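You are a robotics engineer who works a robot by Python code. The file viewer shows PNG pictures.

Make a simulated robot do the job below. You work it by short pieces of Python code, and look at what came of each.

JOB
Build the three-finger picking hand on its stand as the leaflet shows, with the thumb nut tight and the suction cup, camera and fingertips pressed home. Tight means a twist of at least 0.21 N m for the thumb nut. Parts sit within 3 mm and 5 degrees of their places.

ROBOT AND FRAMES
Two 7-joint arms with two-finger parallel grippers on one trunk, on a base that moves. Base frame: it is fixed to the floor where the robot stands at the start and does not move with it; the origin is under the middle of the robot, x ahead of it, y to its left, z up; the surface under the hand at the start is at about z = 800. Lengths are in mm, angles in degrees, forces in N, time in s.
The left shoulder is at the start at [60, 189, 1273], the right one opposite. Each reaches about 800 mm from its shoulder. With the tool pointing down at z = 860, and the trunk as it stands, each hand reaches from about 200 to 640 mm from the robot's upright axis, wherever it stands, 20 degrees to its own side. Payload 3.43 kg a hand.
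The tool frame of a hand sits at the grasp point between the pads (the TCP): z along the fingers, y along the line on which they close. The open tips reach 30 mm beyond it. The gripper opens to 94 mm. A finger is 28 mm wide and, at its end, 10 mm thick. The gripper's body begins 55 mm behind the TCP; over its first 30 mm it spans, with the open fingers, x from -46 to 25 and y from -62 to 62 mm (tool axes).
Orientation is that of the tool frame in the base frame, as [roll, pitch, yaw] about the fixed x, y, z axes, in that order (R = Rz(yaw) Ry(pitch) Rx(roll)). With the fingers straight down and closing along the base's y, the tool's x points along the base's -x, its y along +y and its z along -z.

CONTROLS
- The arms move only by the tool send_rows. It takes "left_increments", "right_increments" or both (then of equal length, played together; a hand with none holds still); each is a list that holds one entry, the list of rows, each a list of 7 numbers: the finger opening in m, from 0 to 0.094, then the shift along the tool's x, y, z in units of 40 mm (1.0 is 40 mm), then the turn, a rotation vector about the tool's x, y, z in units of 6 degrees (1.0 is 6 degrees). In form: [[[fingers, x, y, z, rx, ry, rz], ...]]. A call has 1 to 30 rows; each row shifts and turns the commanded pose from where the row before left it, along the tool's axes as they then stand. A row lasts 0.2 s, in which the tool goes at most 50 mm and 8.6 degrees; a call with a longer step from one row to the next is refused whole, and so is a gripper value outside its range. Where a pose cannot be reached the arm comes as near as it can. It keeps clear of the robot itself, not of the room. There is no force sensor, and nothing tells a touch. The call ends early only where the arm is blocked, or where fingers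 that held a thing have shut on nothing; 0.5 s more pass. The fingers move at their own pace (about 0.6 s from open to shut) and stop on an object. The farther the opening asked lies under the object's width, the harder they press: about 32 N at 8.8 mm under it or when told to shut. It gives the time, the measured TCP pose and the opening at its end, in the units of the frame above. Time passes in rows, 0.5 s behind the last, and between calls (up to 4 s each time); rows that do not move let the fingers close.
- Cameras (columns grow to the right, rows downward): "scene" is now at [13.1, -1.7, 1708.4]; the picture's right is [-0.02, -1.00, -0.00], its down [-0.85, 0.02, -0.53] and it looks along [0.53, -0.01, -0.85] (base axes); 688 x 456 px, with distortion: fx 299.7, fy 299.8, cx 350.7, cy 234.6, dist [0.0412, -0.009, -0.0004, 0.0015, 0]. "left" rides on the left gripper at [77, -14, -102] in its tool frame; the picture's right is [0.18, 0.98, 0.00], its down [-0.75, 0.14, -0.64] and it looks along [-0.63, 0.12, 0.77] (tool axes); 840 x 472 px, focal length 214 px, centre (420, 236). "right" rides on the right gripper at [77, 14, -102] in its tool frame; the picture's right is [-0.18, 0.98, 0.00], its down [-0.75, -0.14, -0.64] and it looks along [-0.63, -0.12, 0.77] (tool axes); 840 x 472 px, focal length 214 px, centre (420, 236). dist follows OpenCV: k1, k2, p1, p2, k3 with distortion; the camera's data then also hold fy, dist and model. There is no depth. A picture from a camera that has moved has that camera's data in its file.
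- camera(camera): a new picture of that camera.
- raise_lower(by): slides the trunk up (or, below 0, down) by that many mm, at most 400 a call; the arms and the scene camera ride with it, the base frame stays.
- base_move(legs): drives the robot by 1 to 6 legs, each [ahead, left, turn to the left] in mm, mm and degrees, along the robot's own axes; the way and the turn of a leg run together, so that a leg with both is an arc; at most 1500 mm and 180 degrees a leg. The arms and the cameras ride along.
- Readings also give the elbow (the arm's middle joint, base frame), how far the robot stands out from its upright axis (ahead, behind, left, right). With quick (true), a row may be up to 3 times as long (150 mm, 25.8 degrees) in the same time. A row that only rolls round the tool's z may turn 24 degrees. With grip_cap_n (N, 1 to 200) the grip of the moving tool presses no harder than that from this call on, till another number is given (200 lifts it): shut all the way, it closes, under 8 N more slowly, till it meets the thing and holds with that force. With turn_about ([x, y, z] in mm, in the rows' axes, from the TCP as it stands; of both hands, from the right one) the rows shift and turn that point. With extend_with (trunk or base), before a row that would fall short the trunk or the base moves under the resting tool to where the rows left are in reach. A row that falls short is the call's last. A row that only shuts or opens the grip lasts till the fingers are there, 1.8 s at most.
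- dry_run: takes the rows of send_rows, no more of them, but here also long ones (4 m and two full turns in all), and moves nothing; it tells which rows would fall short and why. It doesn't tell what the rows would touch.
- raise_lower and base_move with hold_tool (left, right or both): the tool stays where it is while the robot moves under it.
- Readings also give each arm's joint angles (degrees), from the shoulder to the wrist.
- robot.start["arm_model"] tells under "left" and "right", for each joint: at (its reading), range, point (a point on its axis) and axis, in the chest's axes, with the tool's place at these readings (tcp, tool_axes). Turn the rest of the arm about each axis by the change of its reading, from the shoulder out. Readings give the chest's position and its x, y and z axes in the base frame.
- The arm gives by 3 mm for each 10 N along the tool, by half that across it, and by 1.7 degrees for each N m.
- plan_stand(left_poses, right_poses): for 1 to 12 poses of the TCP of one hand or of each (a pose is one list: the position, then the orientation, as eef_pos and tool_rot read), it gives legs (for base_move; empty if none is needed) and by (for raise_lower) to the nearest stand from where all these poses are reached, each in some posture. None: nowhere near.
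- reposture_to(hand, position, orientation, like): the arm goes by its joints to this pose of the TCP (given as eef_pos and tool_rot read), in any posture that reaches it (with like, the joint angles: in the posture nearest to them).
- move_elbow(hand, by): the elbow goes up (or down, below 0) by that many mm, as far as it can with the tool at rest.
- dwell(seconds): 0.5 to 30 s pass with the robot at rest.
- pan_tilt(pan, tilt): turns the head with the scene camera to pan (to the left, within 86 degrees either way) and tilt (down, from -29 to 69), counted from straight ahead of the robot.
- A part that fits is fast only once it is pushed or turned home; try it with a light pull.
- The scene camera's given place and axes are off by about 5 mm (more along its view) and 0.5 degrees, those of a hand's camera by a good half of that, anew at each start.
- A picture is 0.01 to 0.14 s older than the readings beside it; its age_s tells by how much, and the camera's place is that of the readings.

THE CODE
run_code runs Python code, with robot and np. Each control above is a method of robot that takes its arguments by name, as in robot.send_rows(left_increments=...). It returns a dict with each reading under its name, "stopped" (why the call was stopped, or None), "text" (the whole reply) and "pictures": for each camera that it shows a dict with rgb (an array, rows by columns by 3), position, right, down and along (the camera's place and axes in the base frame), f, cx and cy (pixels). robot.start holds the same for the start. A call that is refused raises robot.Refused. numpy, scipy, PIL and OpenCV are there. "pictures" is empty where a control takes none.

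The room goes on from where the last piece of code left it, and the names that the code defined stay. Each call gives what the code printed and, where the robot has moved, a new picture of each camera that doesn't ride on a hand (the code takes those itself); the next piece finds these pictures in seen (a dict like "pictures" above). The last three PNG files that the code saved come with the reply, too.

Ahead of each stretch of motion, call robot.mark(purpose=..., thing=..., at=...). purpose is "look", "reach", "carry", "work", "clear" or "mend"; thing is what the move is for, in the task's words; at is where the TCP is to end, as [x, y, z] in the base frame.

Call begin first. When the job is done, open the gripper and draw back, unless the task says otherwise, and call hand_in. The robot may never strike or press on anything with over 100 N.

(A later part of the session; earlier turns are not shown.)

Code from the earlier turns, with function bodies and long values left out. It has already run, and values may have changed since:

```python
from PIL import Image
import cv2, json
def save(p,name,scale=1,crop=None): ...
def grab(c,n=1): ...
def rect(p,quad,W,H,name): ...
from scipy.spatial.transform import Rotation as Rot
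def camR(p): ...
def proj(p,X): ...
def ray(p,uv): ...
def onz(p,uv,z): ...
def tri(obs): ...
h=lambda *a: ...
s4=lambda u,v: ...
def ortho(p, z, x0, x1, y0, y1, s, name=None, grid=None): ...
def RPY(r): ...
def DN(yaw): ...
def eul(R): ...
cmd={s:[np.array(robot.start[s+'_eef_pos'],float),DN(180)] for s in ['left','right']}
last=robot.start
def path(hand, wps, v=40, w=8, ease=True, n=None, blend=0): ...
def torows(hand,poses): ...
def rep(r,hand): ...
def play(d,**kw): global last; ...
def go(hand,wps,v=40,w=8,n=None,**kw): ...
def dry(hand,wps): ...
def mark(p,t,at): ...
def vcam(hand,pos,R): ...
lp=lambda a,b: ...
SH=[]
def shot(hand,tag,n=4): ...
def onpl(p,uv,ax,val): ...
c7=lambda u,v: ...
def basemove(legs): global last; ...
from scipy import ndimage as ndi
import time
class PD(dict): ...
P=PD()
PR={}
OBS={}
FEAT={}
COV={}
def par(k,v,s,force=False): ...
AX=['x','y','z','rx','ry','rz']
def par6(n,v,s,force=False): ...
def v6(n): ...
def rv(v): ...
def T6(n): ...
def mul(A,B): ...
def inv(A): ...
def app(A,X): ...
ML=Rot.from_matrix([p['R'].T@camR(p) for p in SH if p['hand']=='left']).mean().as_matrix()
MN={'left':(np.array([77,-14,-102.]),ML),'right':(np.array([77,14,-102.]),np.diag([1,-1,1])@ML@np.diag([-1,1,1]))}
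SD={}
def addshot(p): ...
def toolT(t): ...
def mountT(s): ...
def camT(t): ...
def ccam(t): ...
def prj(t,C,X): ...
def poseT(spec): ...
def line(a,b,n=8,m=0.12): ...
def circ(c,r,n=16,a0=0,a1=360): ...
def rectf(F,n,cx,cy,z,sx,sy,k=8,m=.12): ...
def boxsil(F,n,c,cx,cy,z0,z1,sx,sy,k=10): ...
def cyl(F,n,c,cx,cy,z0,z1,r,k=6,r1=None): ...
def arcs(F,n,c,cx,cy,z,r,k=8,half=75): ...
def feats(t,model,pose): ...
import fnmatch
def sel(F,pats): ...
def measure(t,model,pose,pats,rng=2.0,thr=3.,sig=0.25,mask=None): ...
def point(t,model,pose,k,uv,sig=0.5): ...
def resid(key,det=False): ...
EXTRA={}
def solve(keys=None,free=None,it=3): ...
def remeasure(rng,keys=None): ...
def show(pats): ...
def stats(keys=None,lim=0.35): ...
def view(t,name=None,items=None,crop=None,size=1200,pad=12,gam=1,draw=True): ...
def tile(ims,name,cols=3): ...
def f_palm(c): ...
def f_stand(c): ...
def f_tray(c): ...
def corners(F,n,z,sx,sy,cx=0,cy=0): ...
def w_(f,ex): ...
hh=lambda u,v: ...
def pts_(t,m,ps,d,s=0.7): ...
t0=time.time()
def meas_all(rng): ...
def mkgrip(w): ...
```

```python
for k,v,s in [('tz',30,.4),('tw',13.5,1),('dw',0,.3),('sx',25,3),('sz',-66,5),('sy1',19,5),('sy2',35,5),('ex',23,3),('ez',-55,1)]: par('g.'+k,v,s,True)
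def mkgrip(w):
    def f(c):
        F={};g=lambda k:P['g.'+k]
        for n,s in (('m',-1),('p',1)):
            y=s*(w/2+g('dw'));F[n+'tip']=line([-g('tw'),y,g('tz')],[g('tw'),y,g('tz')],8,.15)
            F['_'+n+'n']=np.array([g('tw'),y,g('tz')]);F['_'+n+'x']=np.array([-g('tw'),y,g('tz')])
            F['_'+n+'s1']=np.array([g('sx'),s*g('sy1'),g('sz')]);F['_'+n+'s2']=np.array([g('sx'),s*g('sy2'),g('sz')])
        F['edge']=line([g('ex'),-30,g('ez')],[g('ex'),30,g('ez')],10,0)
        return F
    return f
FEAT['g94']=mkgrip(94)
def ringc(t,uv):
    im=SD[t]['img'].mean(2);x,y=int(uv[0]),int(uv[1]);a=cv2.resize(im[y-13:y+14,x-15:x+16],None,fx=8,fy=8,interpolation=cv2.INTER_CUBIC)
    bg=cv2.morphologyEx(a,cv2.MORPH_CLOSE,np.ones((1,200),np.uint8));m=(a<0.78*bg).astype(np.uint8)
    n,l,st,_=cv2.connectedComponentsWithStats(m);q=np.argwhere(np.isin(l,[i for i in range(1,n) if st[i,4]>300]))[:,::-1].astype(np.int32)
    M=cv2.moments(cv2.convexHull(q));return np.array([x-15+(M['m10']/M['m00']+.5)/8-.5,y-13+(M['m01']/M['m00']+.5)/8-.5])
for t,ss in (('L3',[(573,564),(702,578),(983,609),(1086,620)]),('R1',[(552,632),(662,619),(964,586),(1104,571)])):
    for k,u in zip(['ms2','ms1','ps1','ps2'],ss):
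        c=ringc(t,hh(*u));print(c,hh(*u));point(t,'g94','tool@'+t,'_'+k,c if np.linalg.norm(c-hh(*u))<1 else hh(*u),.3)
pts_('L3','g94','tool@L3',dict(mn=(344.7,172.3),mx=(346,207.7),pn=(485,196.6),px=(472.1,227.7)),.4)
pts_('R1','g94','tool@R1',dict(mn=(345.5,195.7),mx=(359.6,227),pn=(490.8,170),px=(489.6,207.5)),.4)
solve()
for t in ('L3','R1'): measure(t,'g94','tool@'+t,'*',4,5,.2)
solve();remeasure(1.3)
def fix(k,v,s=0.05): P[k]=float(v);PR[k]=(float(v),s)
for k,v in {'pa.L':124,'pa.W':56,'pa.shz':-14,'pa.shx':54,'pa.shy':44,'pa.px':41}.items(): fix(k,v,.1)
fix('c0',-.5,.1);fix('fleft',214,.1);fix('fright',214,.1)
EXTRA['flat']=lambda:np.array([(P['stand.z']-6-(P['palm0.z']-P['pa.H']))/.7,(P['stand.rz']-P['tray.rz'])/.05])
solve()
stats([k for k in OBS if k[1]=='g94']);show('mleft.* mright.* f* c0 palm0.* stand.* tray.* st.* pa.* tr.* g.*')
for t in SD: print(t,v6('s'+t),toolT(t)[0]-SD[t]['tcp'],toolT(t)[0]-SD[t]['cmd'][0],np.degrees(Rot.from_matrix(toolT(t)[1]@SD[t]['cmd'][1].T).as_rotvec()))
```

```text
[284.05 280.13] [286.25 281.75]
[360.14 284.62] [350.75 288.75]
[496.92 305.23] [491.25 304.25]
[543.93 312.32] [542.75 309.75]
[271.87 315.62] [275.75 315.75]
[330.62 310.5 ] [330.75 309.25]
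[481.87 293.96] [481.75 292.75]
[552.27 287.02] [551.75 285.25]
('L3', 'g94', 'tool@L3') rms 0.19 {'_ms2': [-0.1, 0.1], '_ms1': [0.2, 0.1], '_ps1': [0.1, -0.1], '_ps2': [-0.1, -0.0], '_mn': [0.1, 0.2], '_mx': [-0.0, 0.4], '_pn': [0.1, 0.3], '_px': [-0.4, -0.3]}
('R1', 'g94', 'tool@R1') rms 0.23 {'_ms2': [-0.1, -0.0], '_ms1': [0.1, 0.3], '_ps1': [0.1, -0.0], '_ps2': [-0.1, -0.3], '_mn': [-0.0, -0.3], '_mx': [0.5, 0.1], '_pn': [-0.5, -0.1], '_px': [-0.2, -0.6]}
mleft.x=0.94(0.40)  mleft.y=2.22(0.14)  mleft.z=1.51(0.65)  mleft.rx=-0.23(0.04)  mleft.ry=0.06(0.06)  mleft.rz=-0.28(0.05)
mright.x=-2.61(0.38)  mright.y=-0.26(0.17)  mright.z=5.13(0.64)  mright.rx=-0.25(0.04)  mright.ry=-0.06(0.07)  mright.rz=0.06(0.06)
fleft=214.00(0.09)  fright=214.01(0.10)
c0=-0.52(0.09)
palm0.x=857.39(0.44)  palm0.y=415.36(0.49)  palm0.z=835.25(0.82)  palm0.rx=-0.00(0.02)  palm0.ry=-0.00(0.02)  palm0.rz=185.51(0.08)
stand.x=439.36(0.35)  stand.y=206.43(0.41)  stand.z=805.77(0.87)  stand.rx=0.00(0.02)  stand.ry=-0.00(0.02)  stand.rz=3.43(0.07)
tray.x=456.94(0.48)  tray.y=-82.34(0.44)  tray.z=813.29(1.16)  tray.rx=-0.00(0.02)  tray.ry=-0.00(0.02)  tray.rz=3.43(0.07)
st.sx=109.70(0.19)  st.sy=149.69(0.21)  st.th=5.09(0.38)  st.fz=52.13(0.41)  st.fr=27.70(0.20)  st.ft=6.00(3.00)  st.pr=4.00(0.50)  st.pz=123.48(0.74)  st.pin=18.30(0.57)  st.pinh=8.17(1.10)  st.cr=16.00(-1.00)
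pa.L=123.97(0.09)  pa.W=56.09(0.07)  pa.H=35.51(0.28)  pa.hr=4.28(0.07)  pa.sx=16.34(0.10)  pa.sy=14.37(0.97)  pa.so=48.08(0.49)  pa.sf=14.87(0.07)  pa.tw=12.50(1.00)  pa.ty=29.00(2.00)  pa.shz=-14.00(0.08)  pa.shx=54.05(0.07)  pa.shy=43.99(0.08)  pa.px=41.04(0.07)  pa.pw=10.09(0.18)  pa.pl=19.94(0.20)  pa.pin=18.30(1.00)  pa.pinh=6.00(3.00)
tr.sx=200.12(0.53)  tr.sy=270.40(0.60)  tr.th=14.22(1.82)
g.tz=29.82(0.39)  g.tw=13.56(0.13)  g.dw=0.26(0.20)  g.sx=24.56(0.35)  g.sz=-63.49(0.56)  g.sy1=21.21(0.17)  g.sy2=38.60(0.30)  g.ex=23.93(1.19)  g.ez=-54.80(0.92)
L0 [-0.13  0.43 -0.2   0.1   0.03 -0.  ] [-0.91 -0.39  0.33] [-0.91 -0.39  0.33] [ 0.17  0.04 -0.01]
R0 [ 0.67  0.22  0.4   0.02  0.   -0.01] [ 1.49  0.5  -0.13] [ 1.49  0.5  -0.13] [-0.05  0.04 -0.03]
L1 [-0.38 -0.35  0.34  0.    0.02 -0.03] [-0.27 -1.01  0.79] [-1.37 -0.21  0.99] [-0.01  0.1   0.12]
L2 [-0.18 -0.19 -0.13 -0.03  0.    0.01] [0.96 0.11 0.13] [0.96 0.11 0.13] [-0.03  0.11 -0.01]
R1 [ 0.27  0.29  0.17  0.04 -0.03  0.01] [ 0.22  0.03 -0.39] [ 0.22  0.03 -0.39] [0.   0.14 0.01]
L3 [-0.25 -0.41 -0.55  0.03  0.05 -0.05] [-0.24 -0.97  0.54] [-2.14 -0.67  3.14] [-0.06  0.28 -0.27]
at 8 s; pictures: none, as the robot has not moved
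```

```python
def aim(t,pos,R):
    T=toolT(t);c=SD[t]['cmd'];return np.array(pos,float)-(T[0]-c[0]),(c[1]@T[1].T)@R
def snap(hand,tag,n=4):
    p=shot(hand,tag,n);addshot(p);return p
p,R=aim('L3',[857.4,415.4,853.8],DN(275.5))
mark('reach','palm',p)
go('left',[(p+[0,0,35],R,80),(p,R,80,18)],v=30)
L4=snap('left','L4')
measure('L4','palm','palm0','topF topB topL hole sT? _tsT? -_tsTL',4,4,.25,mask=lambda u:u[1]<175 or (385<u[0]<440 and u[1]<250))
solve([('L4','palm','palm0')],'sL4.*');remeasure(1.3,[('L4','palm','palm0')]);solve()
print(toolT('L4')[0],eul(toolT('L4')[1]));rel=mul(inv(toolT('L4')),T6('palm0'));print(rel[0],eul(rel[1]))
view('L4','a.png',crop=(240,0,600,300))
```

```text
left t 10.1 pos [863.  416.1 864.3] rot [-177.6, -0.1, -84.3] w 79.2 | read-cmd [ 3.46  0.03 13.64] [ 0.08 -2.11 -0.07] stopped None
[862.22 416.06 864.91] [-177.57   -0.12  -84.27]
[ 0.15  6.13 29.42] [179.89   2.43  90.22]
at 10 s; pictures: scene, a.png
```

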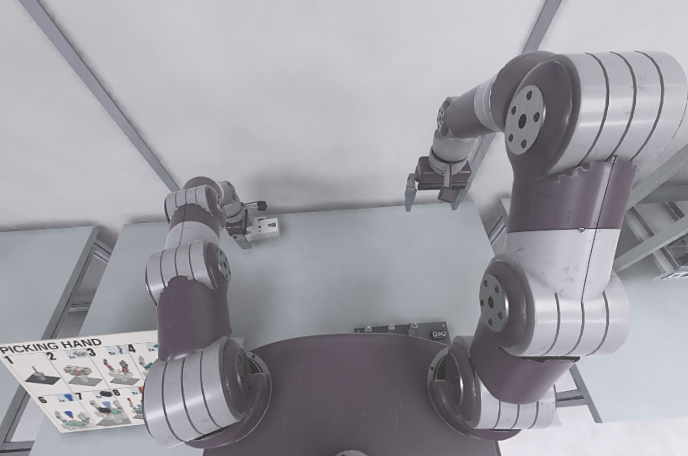

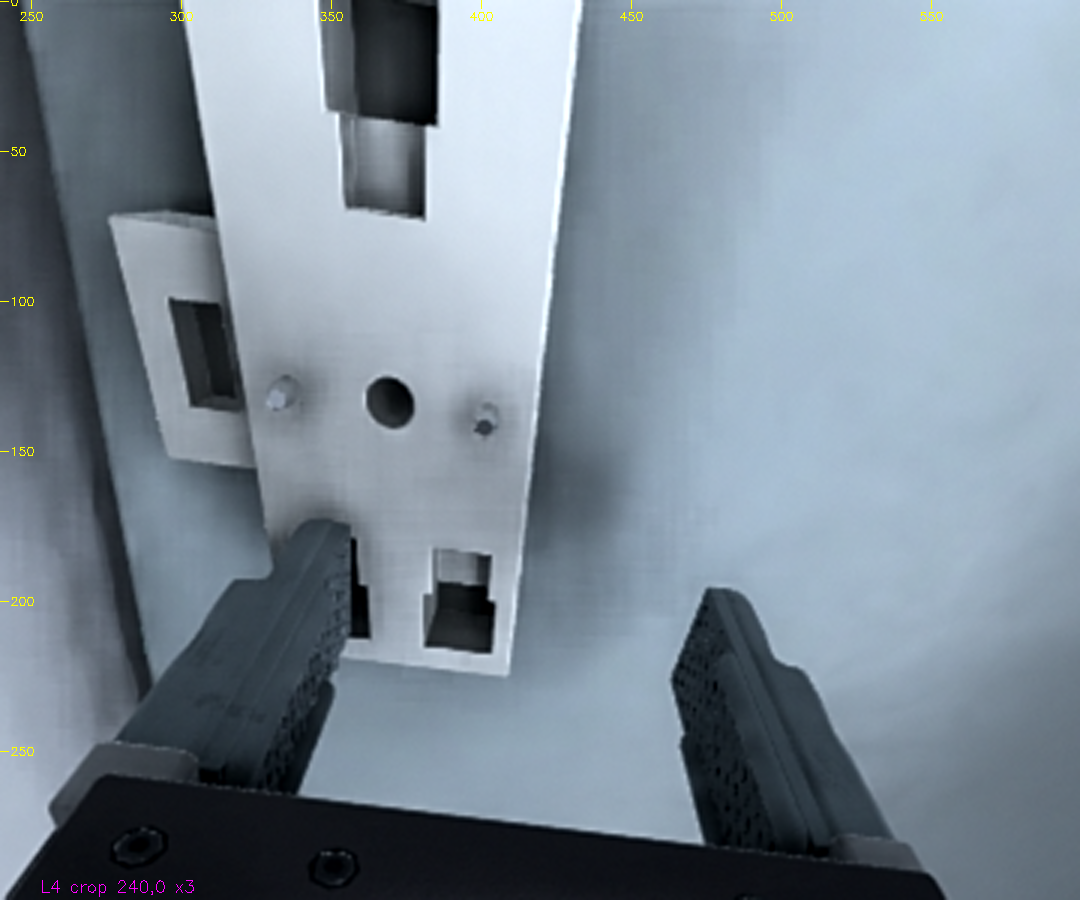

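```python
del OBS[('L4','palm','palm0')]
for a in AX:P['sL4.'+a]=0.
solve()
c=ccam('L4');o=onz(c,(369.7,133.7),835.5);print(o,onz(c,(409.3,224.5),835.5))
par6('palm1',[o[0],o[1],835.5,0,0,185.5],[20,20,3,.5,.5,20],True)
pts_('L4','palm','palm1',dict(o=(369.7,133.7),cBR=(409.3,224.5)))
K=[('L4','palm','palm1')];solve(K,'palm1.x palm1.y palm1.rz')
for rg in (4,2,1.3):
    measure('L4','palm','palm1','topF topB topR hole sTF sTB sB? sh? pkF pkL pkR',rg,4,.25,mask=lambda u:u[1]<170 or (366<u[0]<440 and u[1]<250));solve(K,'palm1.*')
stats(K);show('palm1.*');view('L4','a.png',crop=(240,0,600,300))
print(last['text'])
R2=snap('right','R2');view('R2','b.png',items=[('palm','palm1','*'),('palm','palm0','top*')],pad=40)
```

```text
[900.11 380.17 835.5 ] [861.96 435.45 835.5 ]
('L4', 'palm', 'palm1') rms 0.35 {'hole': 0.49, 'sTF': 0.97, 'sBF': 0.6, '_o': [0.2, 0.4], '_cBR': [-0.2, 0.8]}
palm1.x=900.05(0.03)  palm1.y=380.49(0.06)  palm1.z=834.96(0.11)  palm1.rx=-0.15(0.13)  palm1.ry=-0.10(0.09)  palm1.rz=189.85(0.04)
t: 10.1
left_eef_pos: [863.0, 416.1, 864.3]
left_tool_rot: [-177.6, -0.1, -84.3]
left_gripper_width: 79.2
left_joint angles: [17.3, 84.5, 8.2, 45.5, 1.0, 39.6, 77.3]
left_elbow: [659.3, 352.8, 1246.8]
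right_eef_pos: [733.8, -123.4, 1180.6]
right_tool_rot: [180.0, -0.1, -179.7]
right_gripper_width: 94.1
right_joint angles: [0.8, 17.7, 11.2, 104.7, 0.0, 46.6, -0.8]
right_elbow: [514.8, -118.2, 1546.3]
left joints allow a turn about the tool's z of: [250.0, -90.0]
trunk travel left (down, up): [-845.0, 145.0]
robot x, y, heading: [297.6, 69.4, -0.0]
stands out: [621.0, 245.0, 390.0, 257.0]
chest position: [296.8, 69.4, 1272.3]
chest axes: [[1.0, 0.0055, 0.0016], [-0.0055, 1.0, 0.0011], [-0.0016, -0.0011, 1.0]]
head pan, tilt: [-1.2, 57.8]
at 10 s; pictures: a.png, b.png
```

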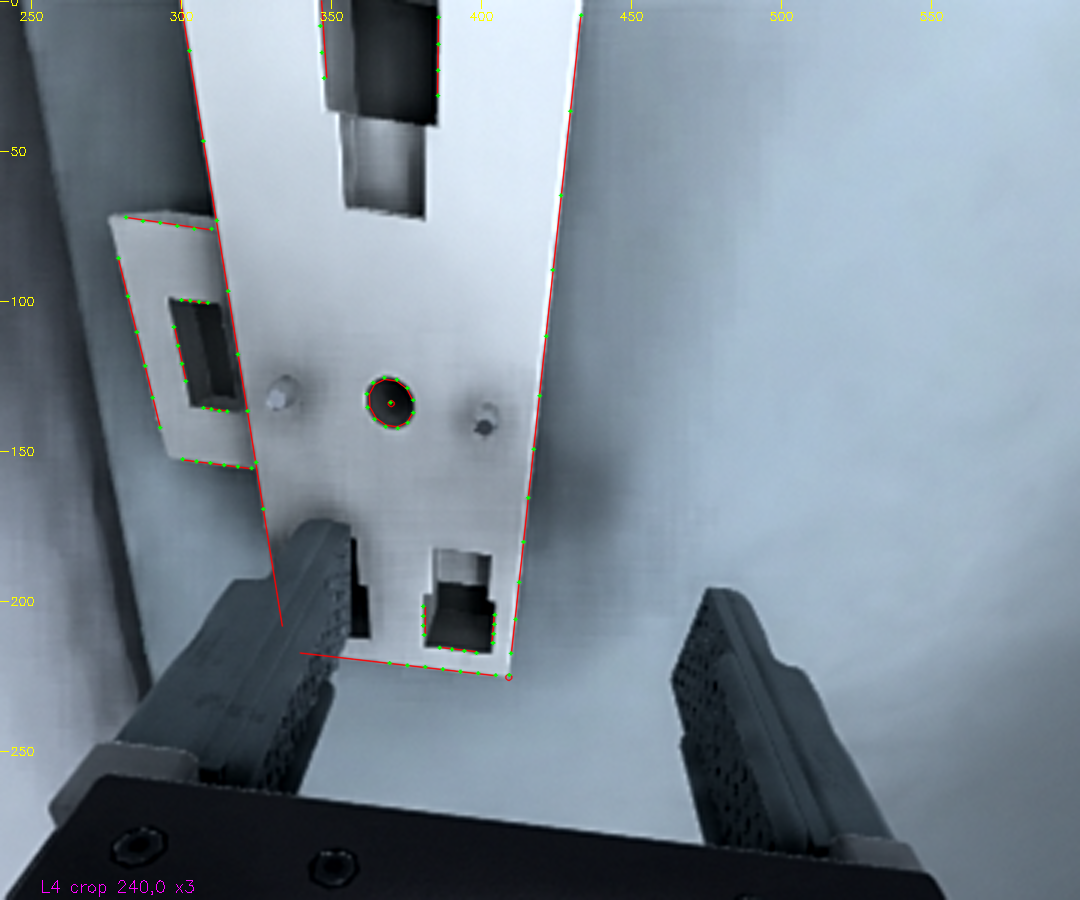

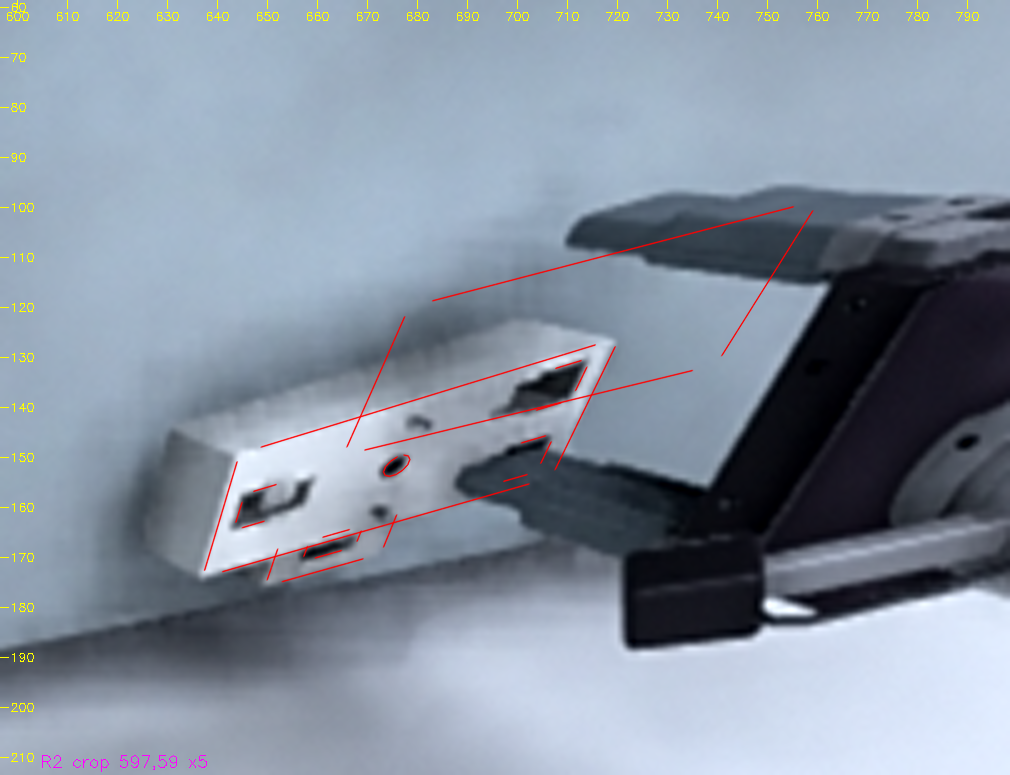

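```python
for t,uv in [('L3',hh(600,200)),('L3',hh(625,370)),('L3',hh(570,10)),('L2',hh(545,300)),('R1',hh(1300,355))]: print(t,onz(ccam(t),uv,800))
# wall post: seen in R1 and L2, L1
print(onz(ccam('L2'),hh(582,410),800))
for t,uv in [('L3',hh(470,627)),('L3',hh(1160,686))]:
    C=mountT('left');d=C[1]@np.array([(uv[0]-419.5)/214,(uv[1]-235.5)/214,1]);print(C[0]+d*(25-C[0][0])/d[0])
p,R=aim('L3',[900,380.4,853.8],DN(279.85))
dry('left',[(cmd['left'][0]+[0,0,35],cmd['left'][1]),(p+[0,0,35],R),(p,R)])
```

```text
L3 [976.56 394.19 800.  ]
L3 [972.31 488.56 800.  ]
L3 [980.36 327.86 800.  ]
L2 [984.33 417.13 800.  ]
R1 [975.99 392.42 800.  ]
[965.86 554.72 800.  ]
[ 25.   -45.18 -73.78]
[ 25.    45.1  -73.44]
left hand would fall short: row 3 (row 3: joint 6 at its end (1 is at the shoulder); short by 12.0 mm and 0.0 degrees; the last pose is in reach with the trunk moved by -50.0 mm; with extend_with the robot looks for a place from which the rows are in reach)
at 10 s; pictures: scene
```

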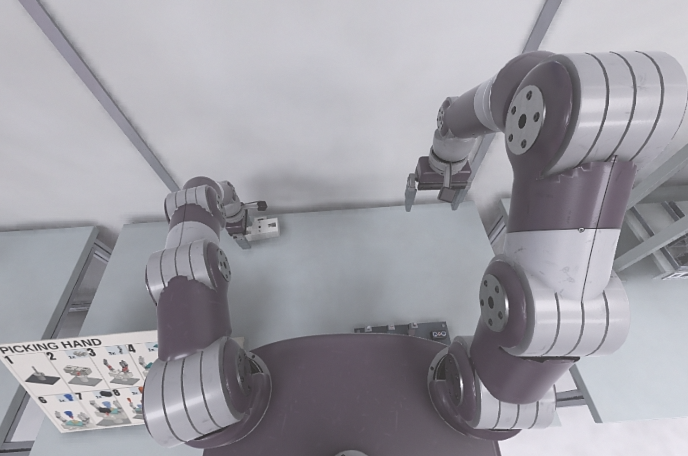

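```python
def trunk(by,**kw):
    global last
    r=robot.raise_lower(by=by,**kw);last=r
    for s in cmd:
        cmd[s]=[np.array(r[s+'_eef_pos'],float),cmd[s][1]];rep(r,s)
    print(r['chest position']);return r
mark('mend','palm',p+[0,0,22])
go('left',[(cmd['left'][0]+[0,0,42],None,80),(p+[0,0,72],R,76)],v=28)
trunk(-50)
L5=snap('left','L5')
view('L5','a.png',items=[('palm','palm1','*')],crop=(200,0,640,300))
```

```text
left t 12.2 pos [902.4 381.5 924.2] rot [-179.8, 0.0, -80.0] w 76.0 | read-cmd [0.26 0.43 1.54] [-0.03  0.09 -0.12] stopped None
left t 13.4 pos [901.4 382.9 873. ] rot [-179.8, 0.0, -80.0] w 76.0 | read-cmd [0. 0. 0.] [-0.03  0.09 -0.12] stopped None
right t 13.4 pos [ 734.1 -121.9 1130.4] rot [-179.9, -0.2, -179.7] w 94.1 | read-cmd [0. 0. 0.] [-0.1  0.2  0. ] stopped None
[301.0, 71.9, 1222.5]
at 13 s; pictures: scene, a.png
```

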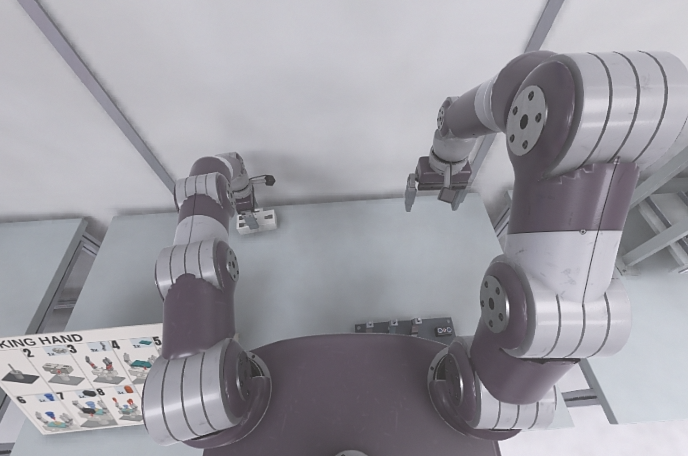

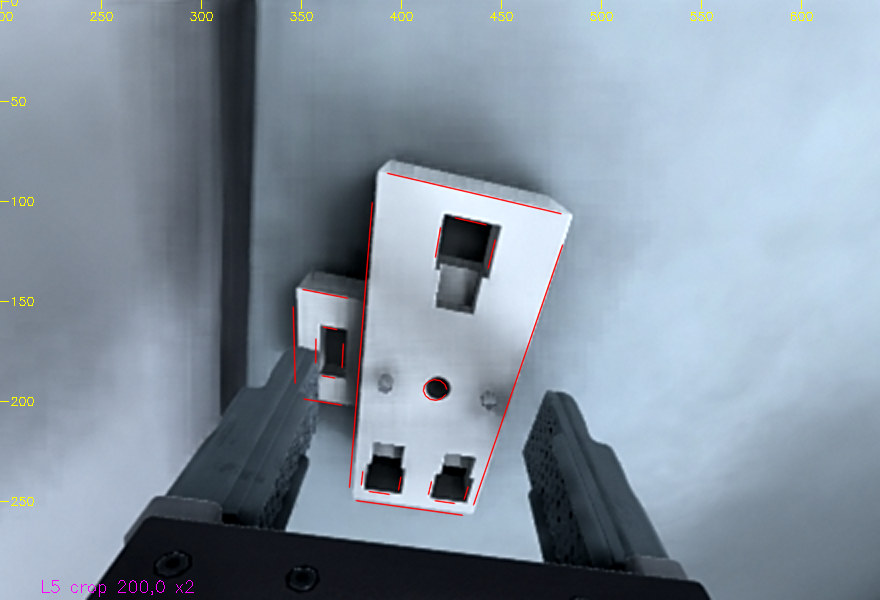

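```python
def fit(t,model,pose,pats,free,rngs=(4,2,1.3),thr=4,sig=.25,mask=None):
    for rg in rngs: measure(t,model,pose,pats,rg,thr,sig,mask);solve([(t,model,pose)],free)
    stats([(t,model,pose)])
par6('palm2',[900,380.4,835.5,0,0,189.85],[20,20,3,.02,.02,20],True)
fit('L5','palm','palm2','top* hole sT? sA? sB? _s?in _ts?F _ts?B _tsTR _tsAL _tsBL shL pkL pkB pkF','palm2.*')
EXTRA['pz']=lambda:np.array([(P['palm2.z']-P['palm0.z'])/.05,(P['palm1.z']-P['palm0.z'])/.1])
solve();show('palm2.* pa.* mleft.*')
rel=mul(inv(toolT('L5')),T6('palm2'));print(rel[0],eul(rel[1]))
assert np.abs(rel[0][:2]).max()<4
p,R=aim('L5',T6('palm2')[0]+[0,0,18.5],DN(P['palm2.rz']+90))
mark('reach','palm',p)
ps=path('left',[(p,R,70)],v=10);ps.append((p,R,0))
play({'left':ps})
L6=snap('left','L6')
view('L6','a.png',items=[('palm','palm2','*')],crop=(280,30,560,300))
```

```text
('L5', 'palm', 'palm2') rms 0.25 {'sTF': 0.43, 'sTB': 0.62, 'sBB': 0.44, '_sTin': -0.42, '_tsTB': 0.44, '_tsBB': 0.46}
palm2.x=899.02(0.61)  palm2.y=380.18(0.68)  palm2.z=834.73(0.70)  palm2.rx=-0.00(0.02)  palm2.ry=0.00(0.02)  palm2.rz=190.30(0.10)
pa.L=123.97(0.08)  pa.W=56.10(0.05)  pa.H=35.57(0.28)  pa.hr=4.47(0.03)  pa.sx=16.69(0.05)  pa.sy=14.39(0.14)  pa.so=48.18(0.08)  pa.sf=14.97(0.04)  pa.tw=12.82(0.09)  pa.ty=28.97(0.08)  pa.shz=-13.98(0.08)  pa.shx=54.05(0.07)  pa.shy=43.93(0.06)  pa.px=41.10(0.05)  pa.pw=10.06(0.10)  pa.pl=20.09(0.09)  pa.pin=18.30(1.00)  pa.pinh=6.00(3.00)
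mleft.x=1.01(0.38)  mleft.y=2.19(0.13)  mleft.z=1.40(0.62)  mleft.rx=-0.23(0.04)  mleft.ry=0.05(0.06)  mleft.rz=-0.28(0.05)
[ 1.5   2.79 40.78] [-179.97    0.24   89.72]
left t 15.8 pos [899.7 379.8 852.2] rot [179.8, -0.1, -79.7] w 56.2 | read-cmd [ 0.62 -1.19  1.49] [-0.13  0.23 -0.1 ] stopped None
at 16 s; pictures: scene, a.png
```

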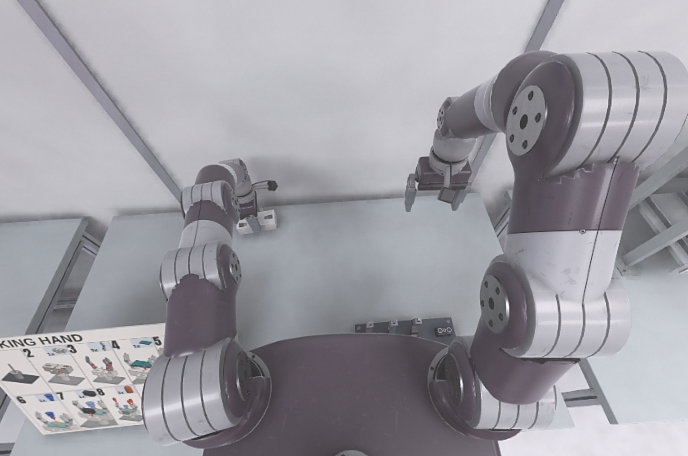

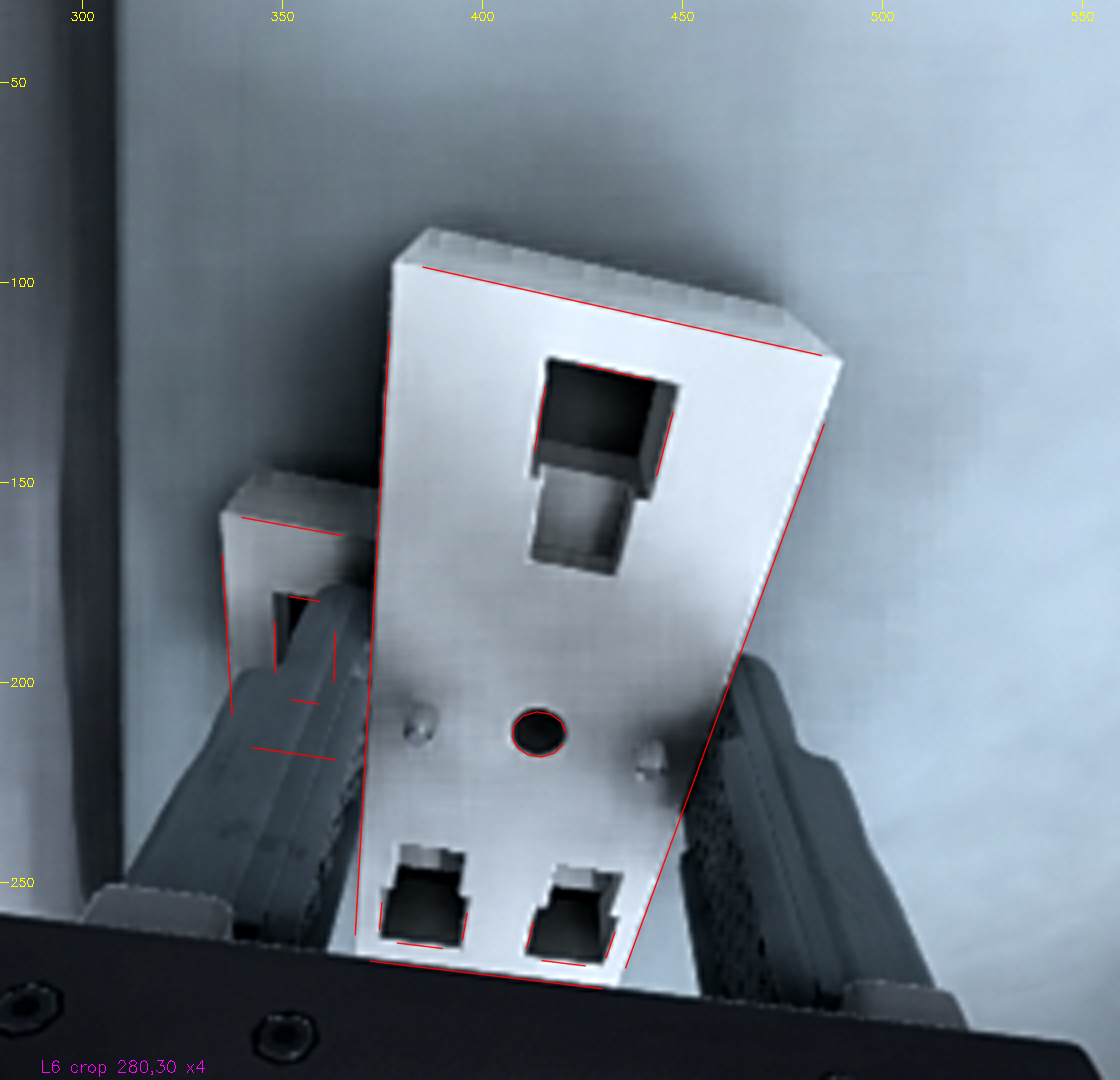

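```python
c0=cmd['left'][0].copy();y0=280.3
w=[(c0+[-3,0,30],None),(c0+[-45,-35,70],DN(262)),([790,240,980],DN(180)),([729,151,1000],DN(93.4))]
dry('left',[(a[0],a[1] if a[1] is not None else cmd['left'][1]) for a in w])
mark('carry','palm',[439,206,1050])
r=go('left',w,v=35,w=8.4)
trunk(50)
r=basemove([[-290,55,0]])
L7=snap('left','L7');R3=snap('right','R3')
save(L7,'l.png',2);save(R3,'r.png',2)
```

```text
every row is in reach
left t 21.3 pos [ 728.1  148.9 1002.3] rot [-179.6, 0.0, 93.5] w 56.2 | read-cmd [-0.9 -2.1  2.3] [-0.02  0.4   0.1 ] stopped None
left t 22.5 pos [ 728.3  148.  1050.4] rot [-179.6, 0.0, 93.6] w 56.2 | read-cmd [0. 0. 0.] [-0.02  0.4   0.2 ] stopped None
right t 22.5 pos [ 735.9 -122.9 1181. ] rot [-179.9, -0.3, -179.7] w 94.1 | read-cmd [0. 0. 0.] [-0.1  0.3  0. ] stopped None
[302.5, 69.4, 1272.7]
t: 25.1
left_eef_pos: [438.5, 201.3, 1052.0]
left_tool_rot: [-179.6, 0.0, 93.4]
left_gripper_width: 56.2
left_joint angles: [-16.9, 30.4, 21.9, 99.5, 0.0, 28.3, -69.8]
left_elbow: [285.7, 249.7, 1481.3]
right_eef_pos: [445.2, -70.1, 1181.2]
right_tool_rot: [-179.9, -0.2, -179.8]
right_gripper_width: 94.1
right_joint angles: [0.9, 17.2, 11.7, 104.5, 0.0, 46.6, -0.9]
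right_elbow: [222.0, -66.0, 1548.4]
trunk travel left (down, up): [-846.0, 144.0]
robot x, y, heading: [9.7, 125.1, -0.0]
stands out: [482.0, 247.0, 270.0, 258.0]
chest position: [11.5, 123.8, 1274.0]
chest axes: [[1.0, 0.0025, -0.0015], [-0.0025, 1.0, 0.0002], [0.0015, -0.0002, 1.0]]
head pan, tilt: [-1.2, 57.8]
at 25 s; pictures: scene, l.png, r.png
```

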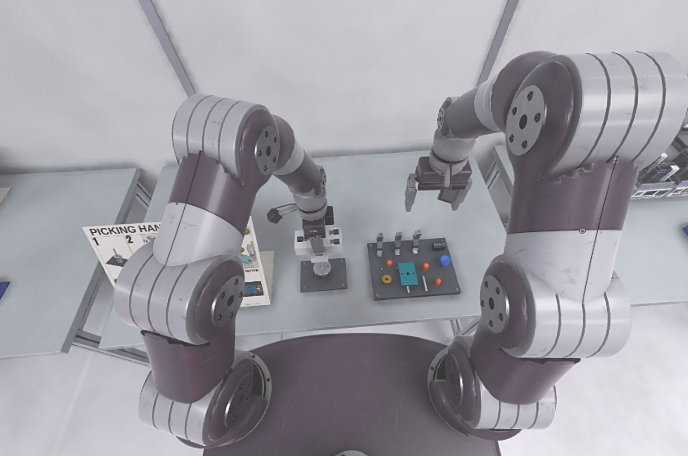

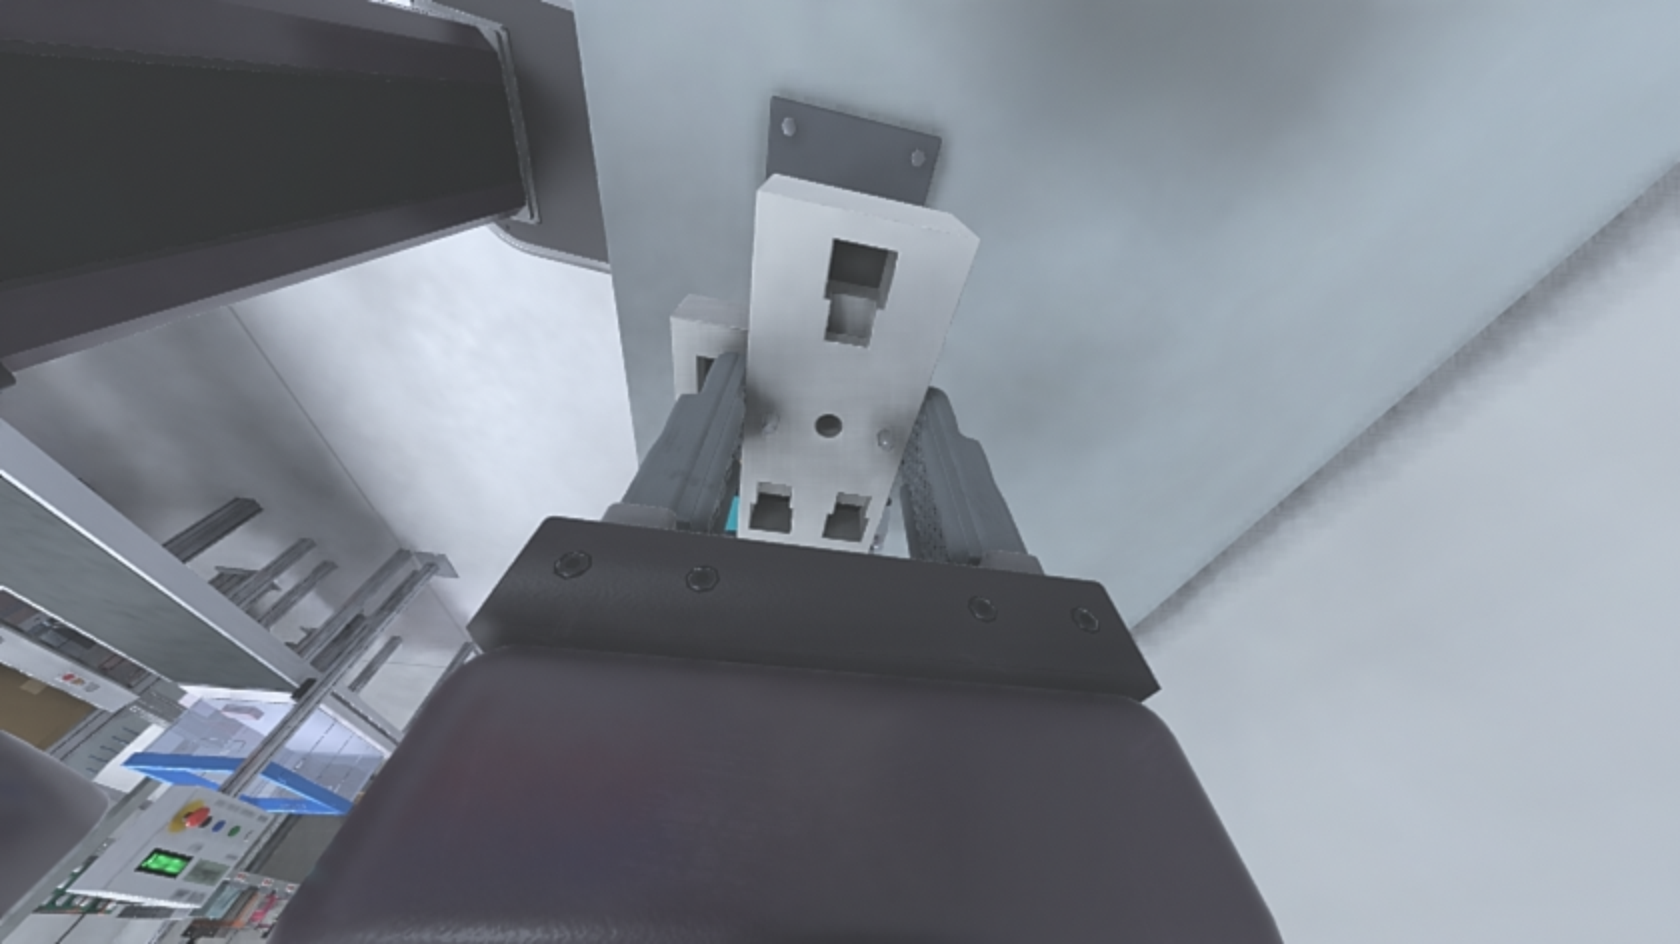

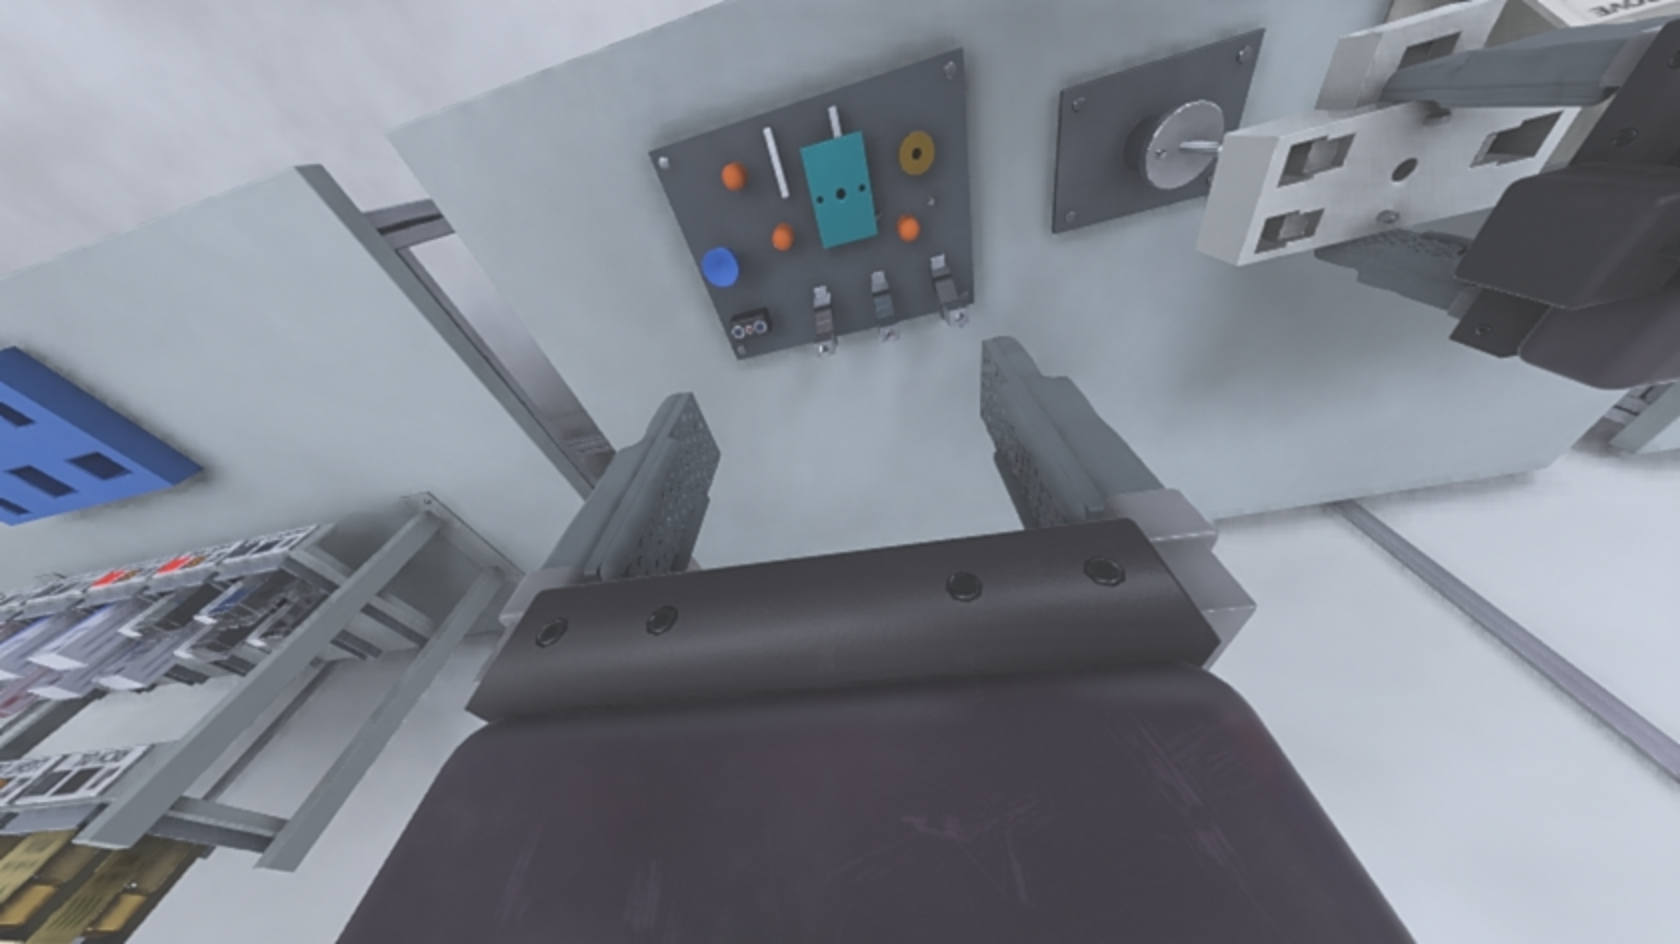

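```python
def set6(n,T,s,yaw=None):
    R=T[1];z=R[:,2];ax=np.cross([0,0,1],z);a=np.degrees(np.arctan2(np.linalg.norm(ax),z[2]));v=ax/(np.linalg.norm(ax)+1e-12)*a
    Q=rv(v).T@R;par6(n,list(T[0])+[v[0],v[1],np.degrees(np.arctan2(Q[1,0],Q[0,0]))],s,True)
FL=(np.zeros(3),np.diag([1.,-1,-1]))   # tool frame flipped so that z is up
def poseT(spec):
    if '/' in spec:
        n,t=spec.split('/',1);return mul(poseT(t),T6(n))
    if '@' in spec:
        n,t=spec.split('@');return toolT(t) if n=='tool' else mul(mul(toolT(t),FL),T6(n))
    return T6(spec)
def relp(a,b):
    def f():
        T=mul(inv(poseT(b)),poseT(a));return np.r_[T[0],eul(T[1])]
    v=f();names,Cv=COV['last'];P.rec=set();f();d=P.rec;P.rec=None;J=np.zeros((6,len(names)))
    for i,k in enumerate(names):
        if k in d: x=P[k];P[k]=x+1e-3;J[:,i]=(f()-v)/1e-3;P[k]=x
    print(a,'in',b,v,'+-',np.sqrt(np.diag(J@Cv@J.T)));return v
par6('palmH',[0,0,-18.5,0,0,-90],[3,1,3,3,3,2],True)
PA='top* hole sT? sA? sB? _s?in _ts?F _ts?B _tsTR _tsAL _tsBL'
fit('L7','palm','palmH@L7',PA+' -topR shL shF _botL','palmH.*',mask=lambda u:not(u[0]<360 and u[1]>195))
fit('L7','stand','stand','pl*','sL7.*',mask=lambda u:u[1]<85+(u[0]-385)*.2)
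fit('R3','tray','tray','pl*','sR3.*',mask=lambda u:not(u[1]>150 and any(a<u[0]<b for a,b in((403,422),(435,453),(468,488)))))
fit('R3','stand','stand','pl* flX','sR3.*',mask=lambda u:not(u[0]>598 and u[1]>62))
fit('R3','palm','palmH@L7','topR topF topB hole sA? sB? sTB _botR','sL7.*',rngs=(5,2,1.3),mask=lambda u:u[0]<700 or (u[0]<770 and 65<u[1]<100))
par('tb.f',-170,10);par('tb.b',545,10);par('tb.r',-660,20)
def f_table(c):
    z=-6;return {'f':line([P['tb.f'],-640,z],[P['tb.f'],600,z],60,0),'b':line([P['tb.b'],-640,z],[P['tb.b'],600,z],60,0),'r':line([-160,P['tb.r'],z],[500,P['tb.r'],z],20,0)}
FEAT['table']=f_table
for t,uv in [('L7',hh(610,265)),('L3',hh(600,200)),('R3',hh(450,230))]: print(app(inv(T6('stand')),onz(ccam(t),uv,800)))
solve();remeasure(1.3);solve()
relp('palmH@L7','stand');show('palmH.* stand.* mleft.* mright.*');stats([k for k in OBS if k[0] in('L7','R3')])
view('R3','a.png',crop=(500,0,840,170),size=1700);view('L7','b.png')
```

```text
('L7', 'palm', 'palmH@L7') rms 0.29 {'topB': -0.45, '_sBin': 0.64}
('L7', 'stand', 'stand') rms 0.09 {}
('R3', 'tray', 'tray') rms 0.08 {}
('R3', 'stand', 'stand') rms 0.06 {}
('R3', 'palm', 'palmH@L7') rms 0.19 {}
[-168.22  -46.77   -5.39]
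[547.61 155.35  -5.45]
[ -90.61 -649.62   -5.37]
palmH@L7 in stand [ -0.69  -5.31 228.27   0.2    0.48   0.03] +- [0.25 0.25 0.4  0.08 0.13 0.06]
palmH.x=-0.60(0.28)  palmH.y=-0.01(0.06)  palmH.z=-18.15(0.57)  palmH.rx=0.18(0.13)  palmH.ry=-0.16(0.07)  palmH.rz=-89.98(0.06)
stand.x=439.03(0.30)  stand.y=206.29(0.31)  stand.z=805.83(0.73)  stand.rx=0.00(0.02)  stand.ry=-0.00(0.02)  stand.rz=3.42(0.06)
mleft.x=1.37(0.33)  mleft.y=2.07(0.12)  mleft.z=0.98(0.56)  mleft.rx=-0.27(0.04)  mleft.ry=0.04(0.05)  mleft.rz=-0.28(0.05)
mright.x=-2.23(0.31)  mright.y=-0.05(0.15)  mright.z=4.63(0.56)  mright.rx=-0.20(0.04)  mright.ry=-0.06(0.06)  mright.rz=0.09(0.05)
('L7', 'palm', 'palmH@L7') rms 0.27 {'topB': -0.4, '_sBin': 0.55}
('L7', 'stand', 'stand') rms 0.08 {}
('R3', 'tray', 'tray') rms 0.08 {}
('R3', 'stand', 'stand') rms 0.06 {}
('R3', 'palm', 'palmH@L7') rms 0.18 {}
at 25 s; pictures: a.png, b.png
```

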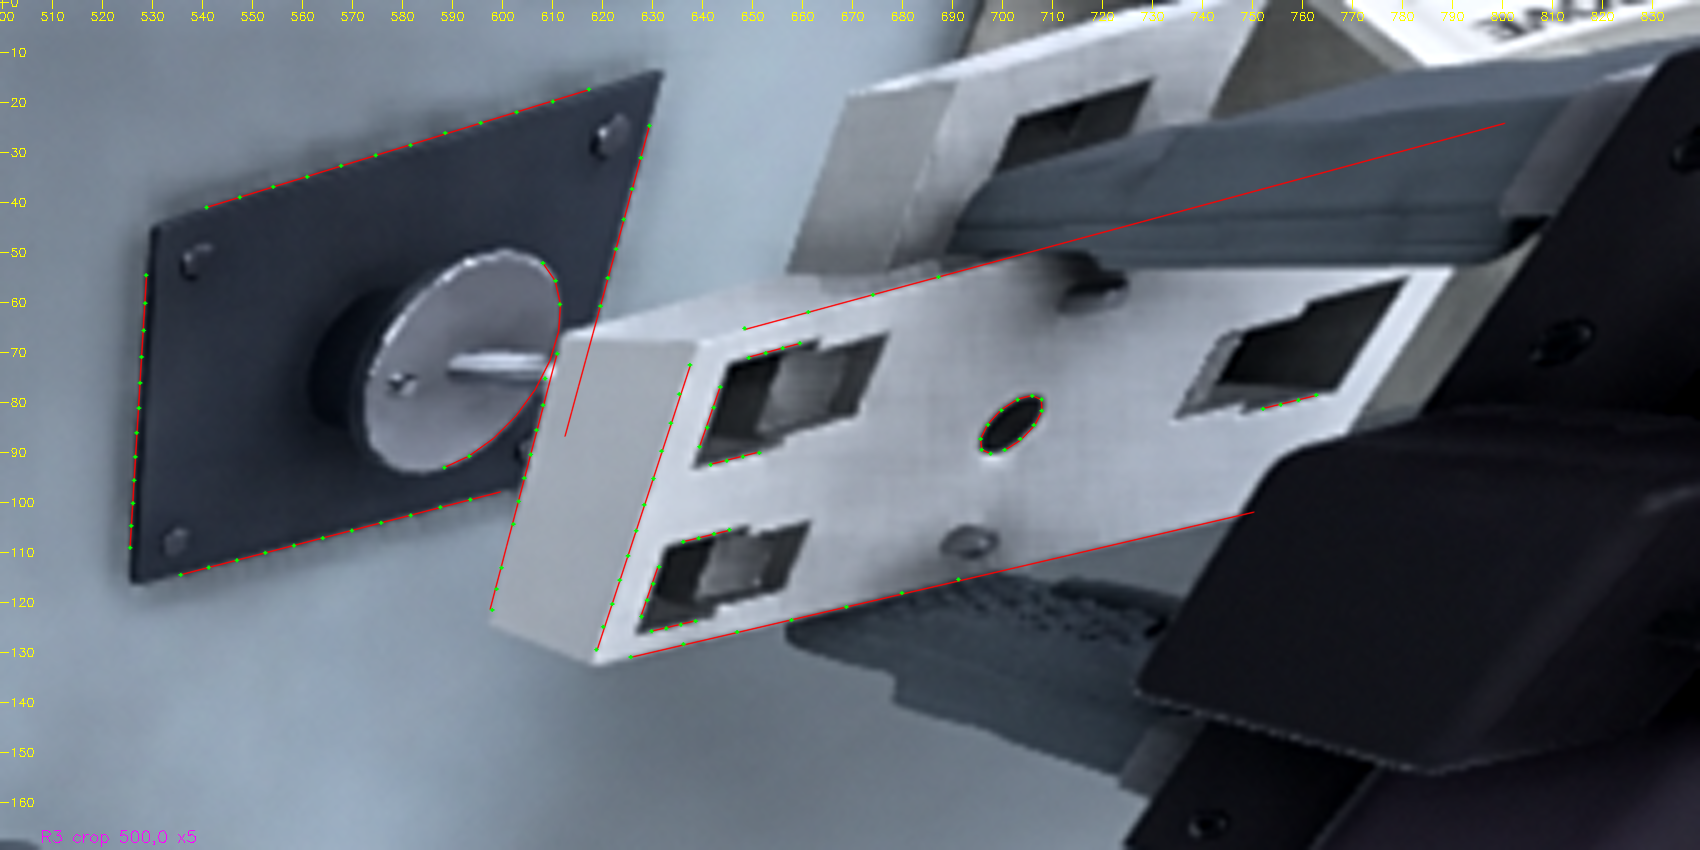

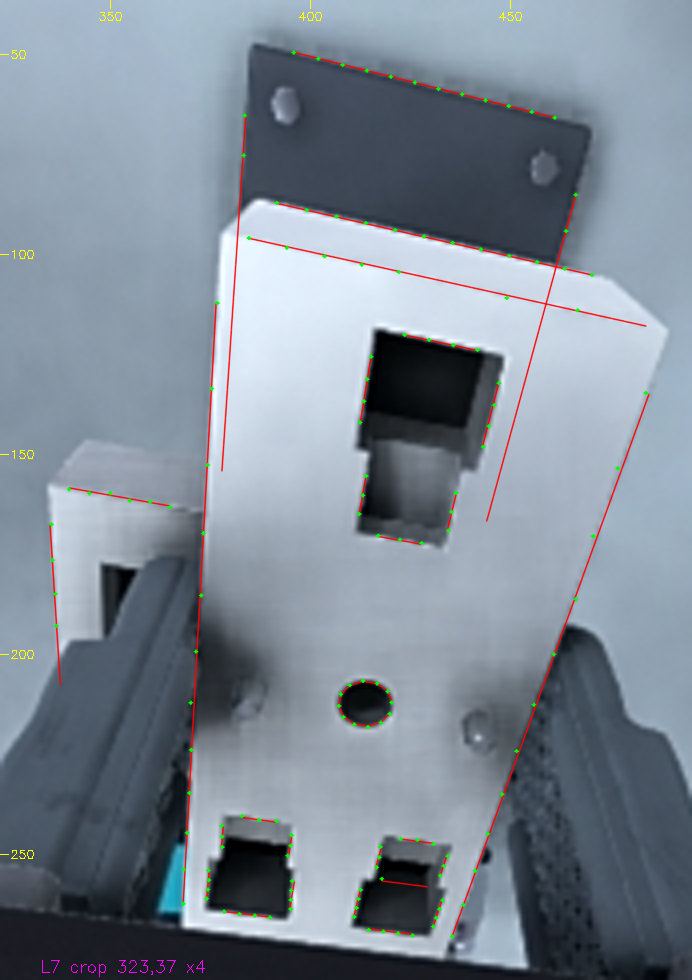

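```python
def TT(x=0,y=0,z=0,yaw=0): return np.array([x,y,z],float),rv([0,0,yaw])
def target(t,obj,Tw):
    # commanded pose that brings obj (held as in shot t) to the world pose Tw
    Tt=mul(Tw,mul(inv(poseT(obj)),toolT(t)));return aim(t,*Tt)
p,R=target('L7','palmH@L7',mul(T6('stand'),TT(z=164.5)))
mark('carry','palm',p)
go('left',[(p,R)],v=22)
L8=snap('left','L8');R4=snap('right','R4')
fit('L8','palm','palmH@L8',PA+' -topR -_sAin -_sBin shL shF _botL','palmH.*',rngs=(1.3,),mask=lambda u:not(u[0]<360 and u[1]>195))
fit('L8','stand','stand','pl*','sL8.*',mask=lambda u:u[1]<85+(u[0]-385)*.2 or (u[0]<374 and u[1]<147))
fit('R4','tray','tray','pl*','sR4.*',mask=OBS[('R3','tray','tray')]['args'][3])
fit('R4','stand','stand','pl*','sR4.*',mask=lambda u:u[0]<555 or u[1]<30)
view('R4','a.png',items=[('palm','palmH@L8','* _botR'),('stand','stand',None)],crop=(500,0,840,170),size=1700);view('L8','b.png')
```

```text
left t 26.6 pos [440.2 206.3 989.6] rot [-180.0, -0.1, 93.3] w 56.2 | read-cmd [ 1.48 -0.39  1.37] [ 0.27  0.5  -0.07] stopped None
('L8', 'palm', 'palmH@L8') rms 0.29 {'topB': -0.38, '_sTin': -1.14}
('L8', 'stand', 'stand') rms 0.12 {}
('R4', 'tray', 'tray') rms 0.13 {}
('R4', 'stand', 'stand') rms 0.06 {}
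at 27 s; pictures: scene, a.png, b.png
```

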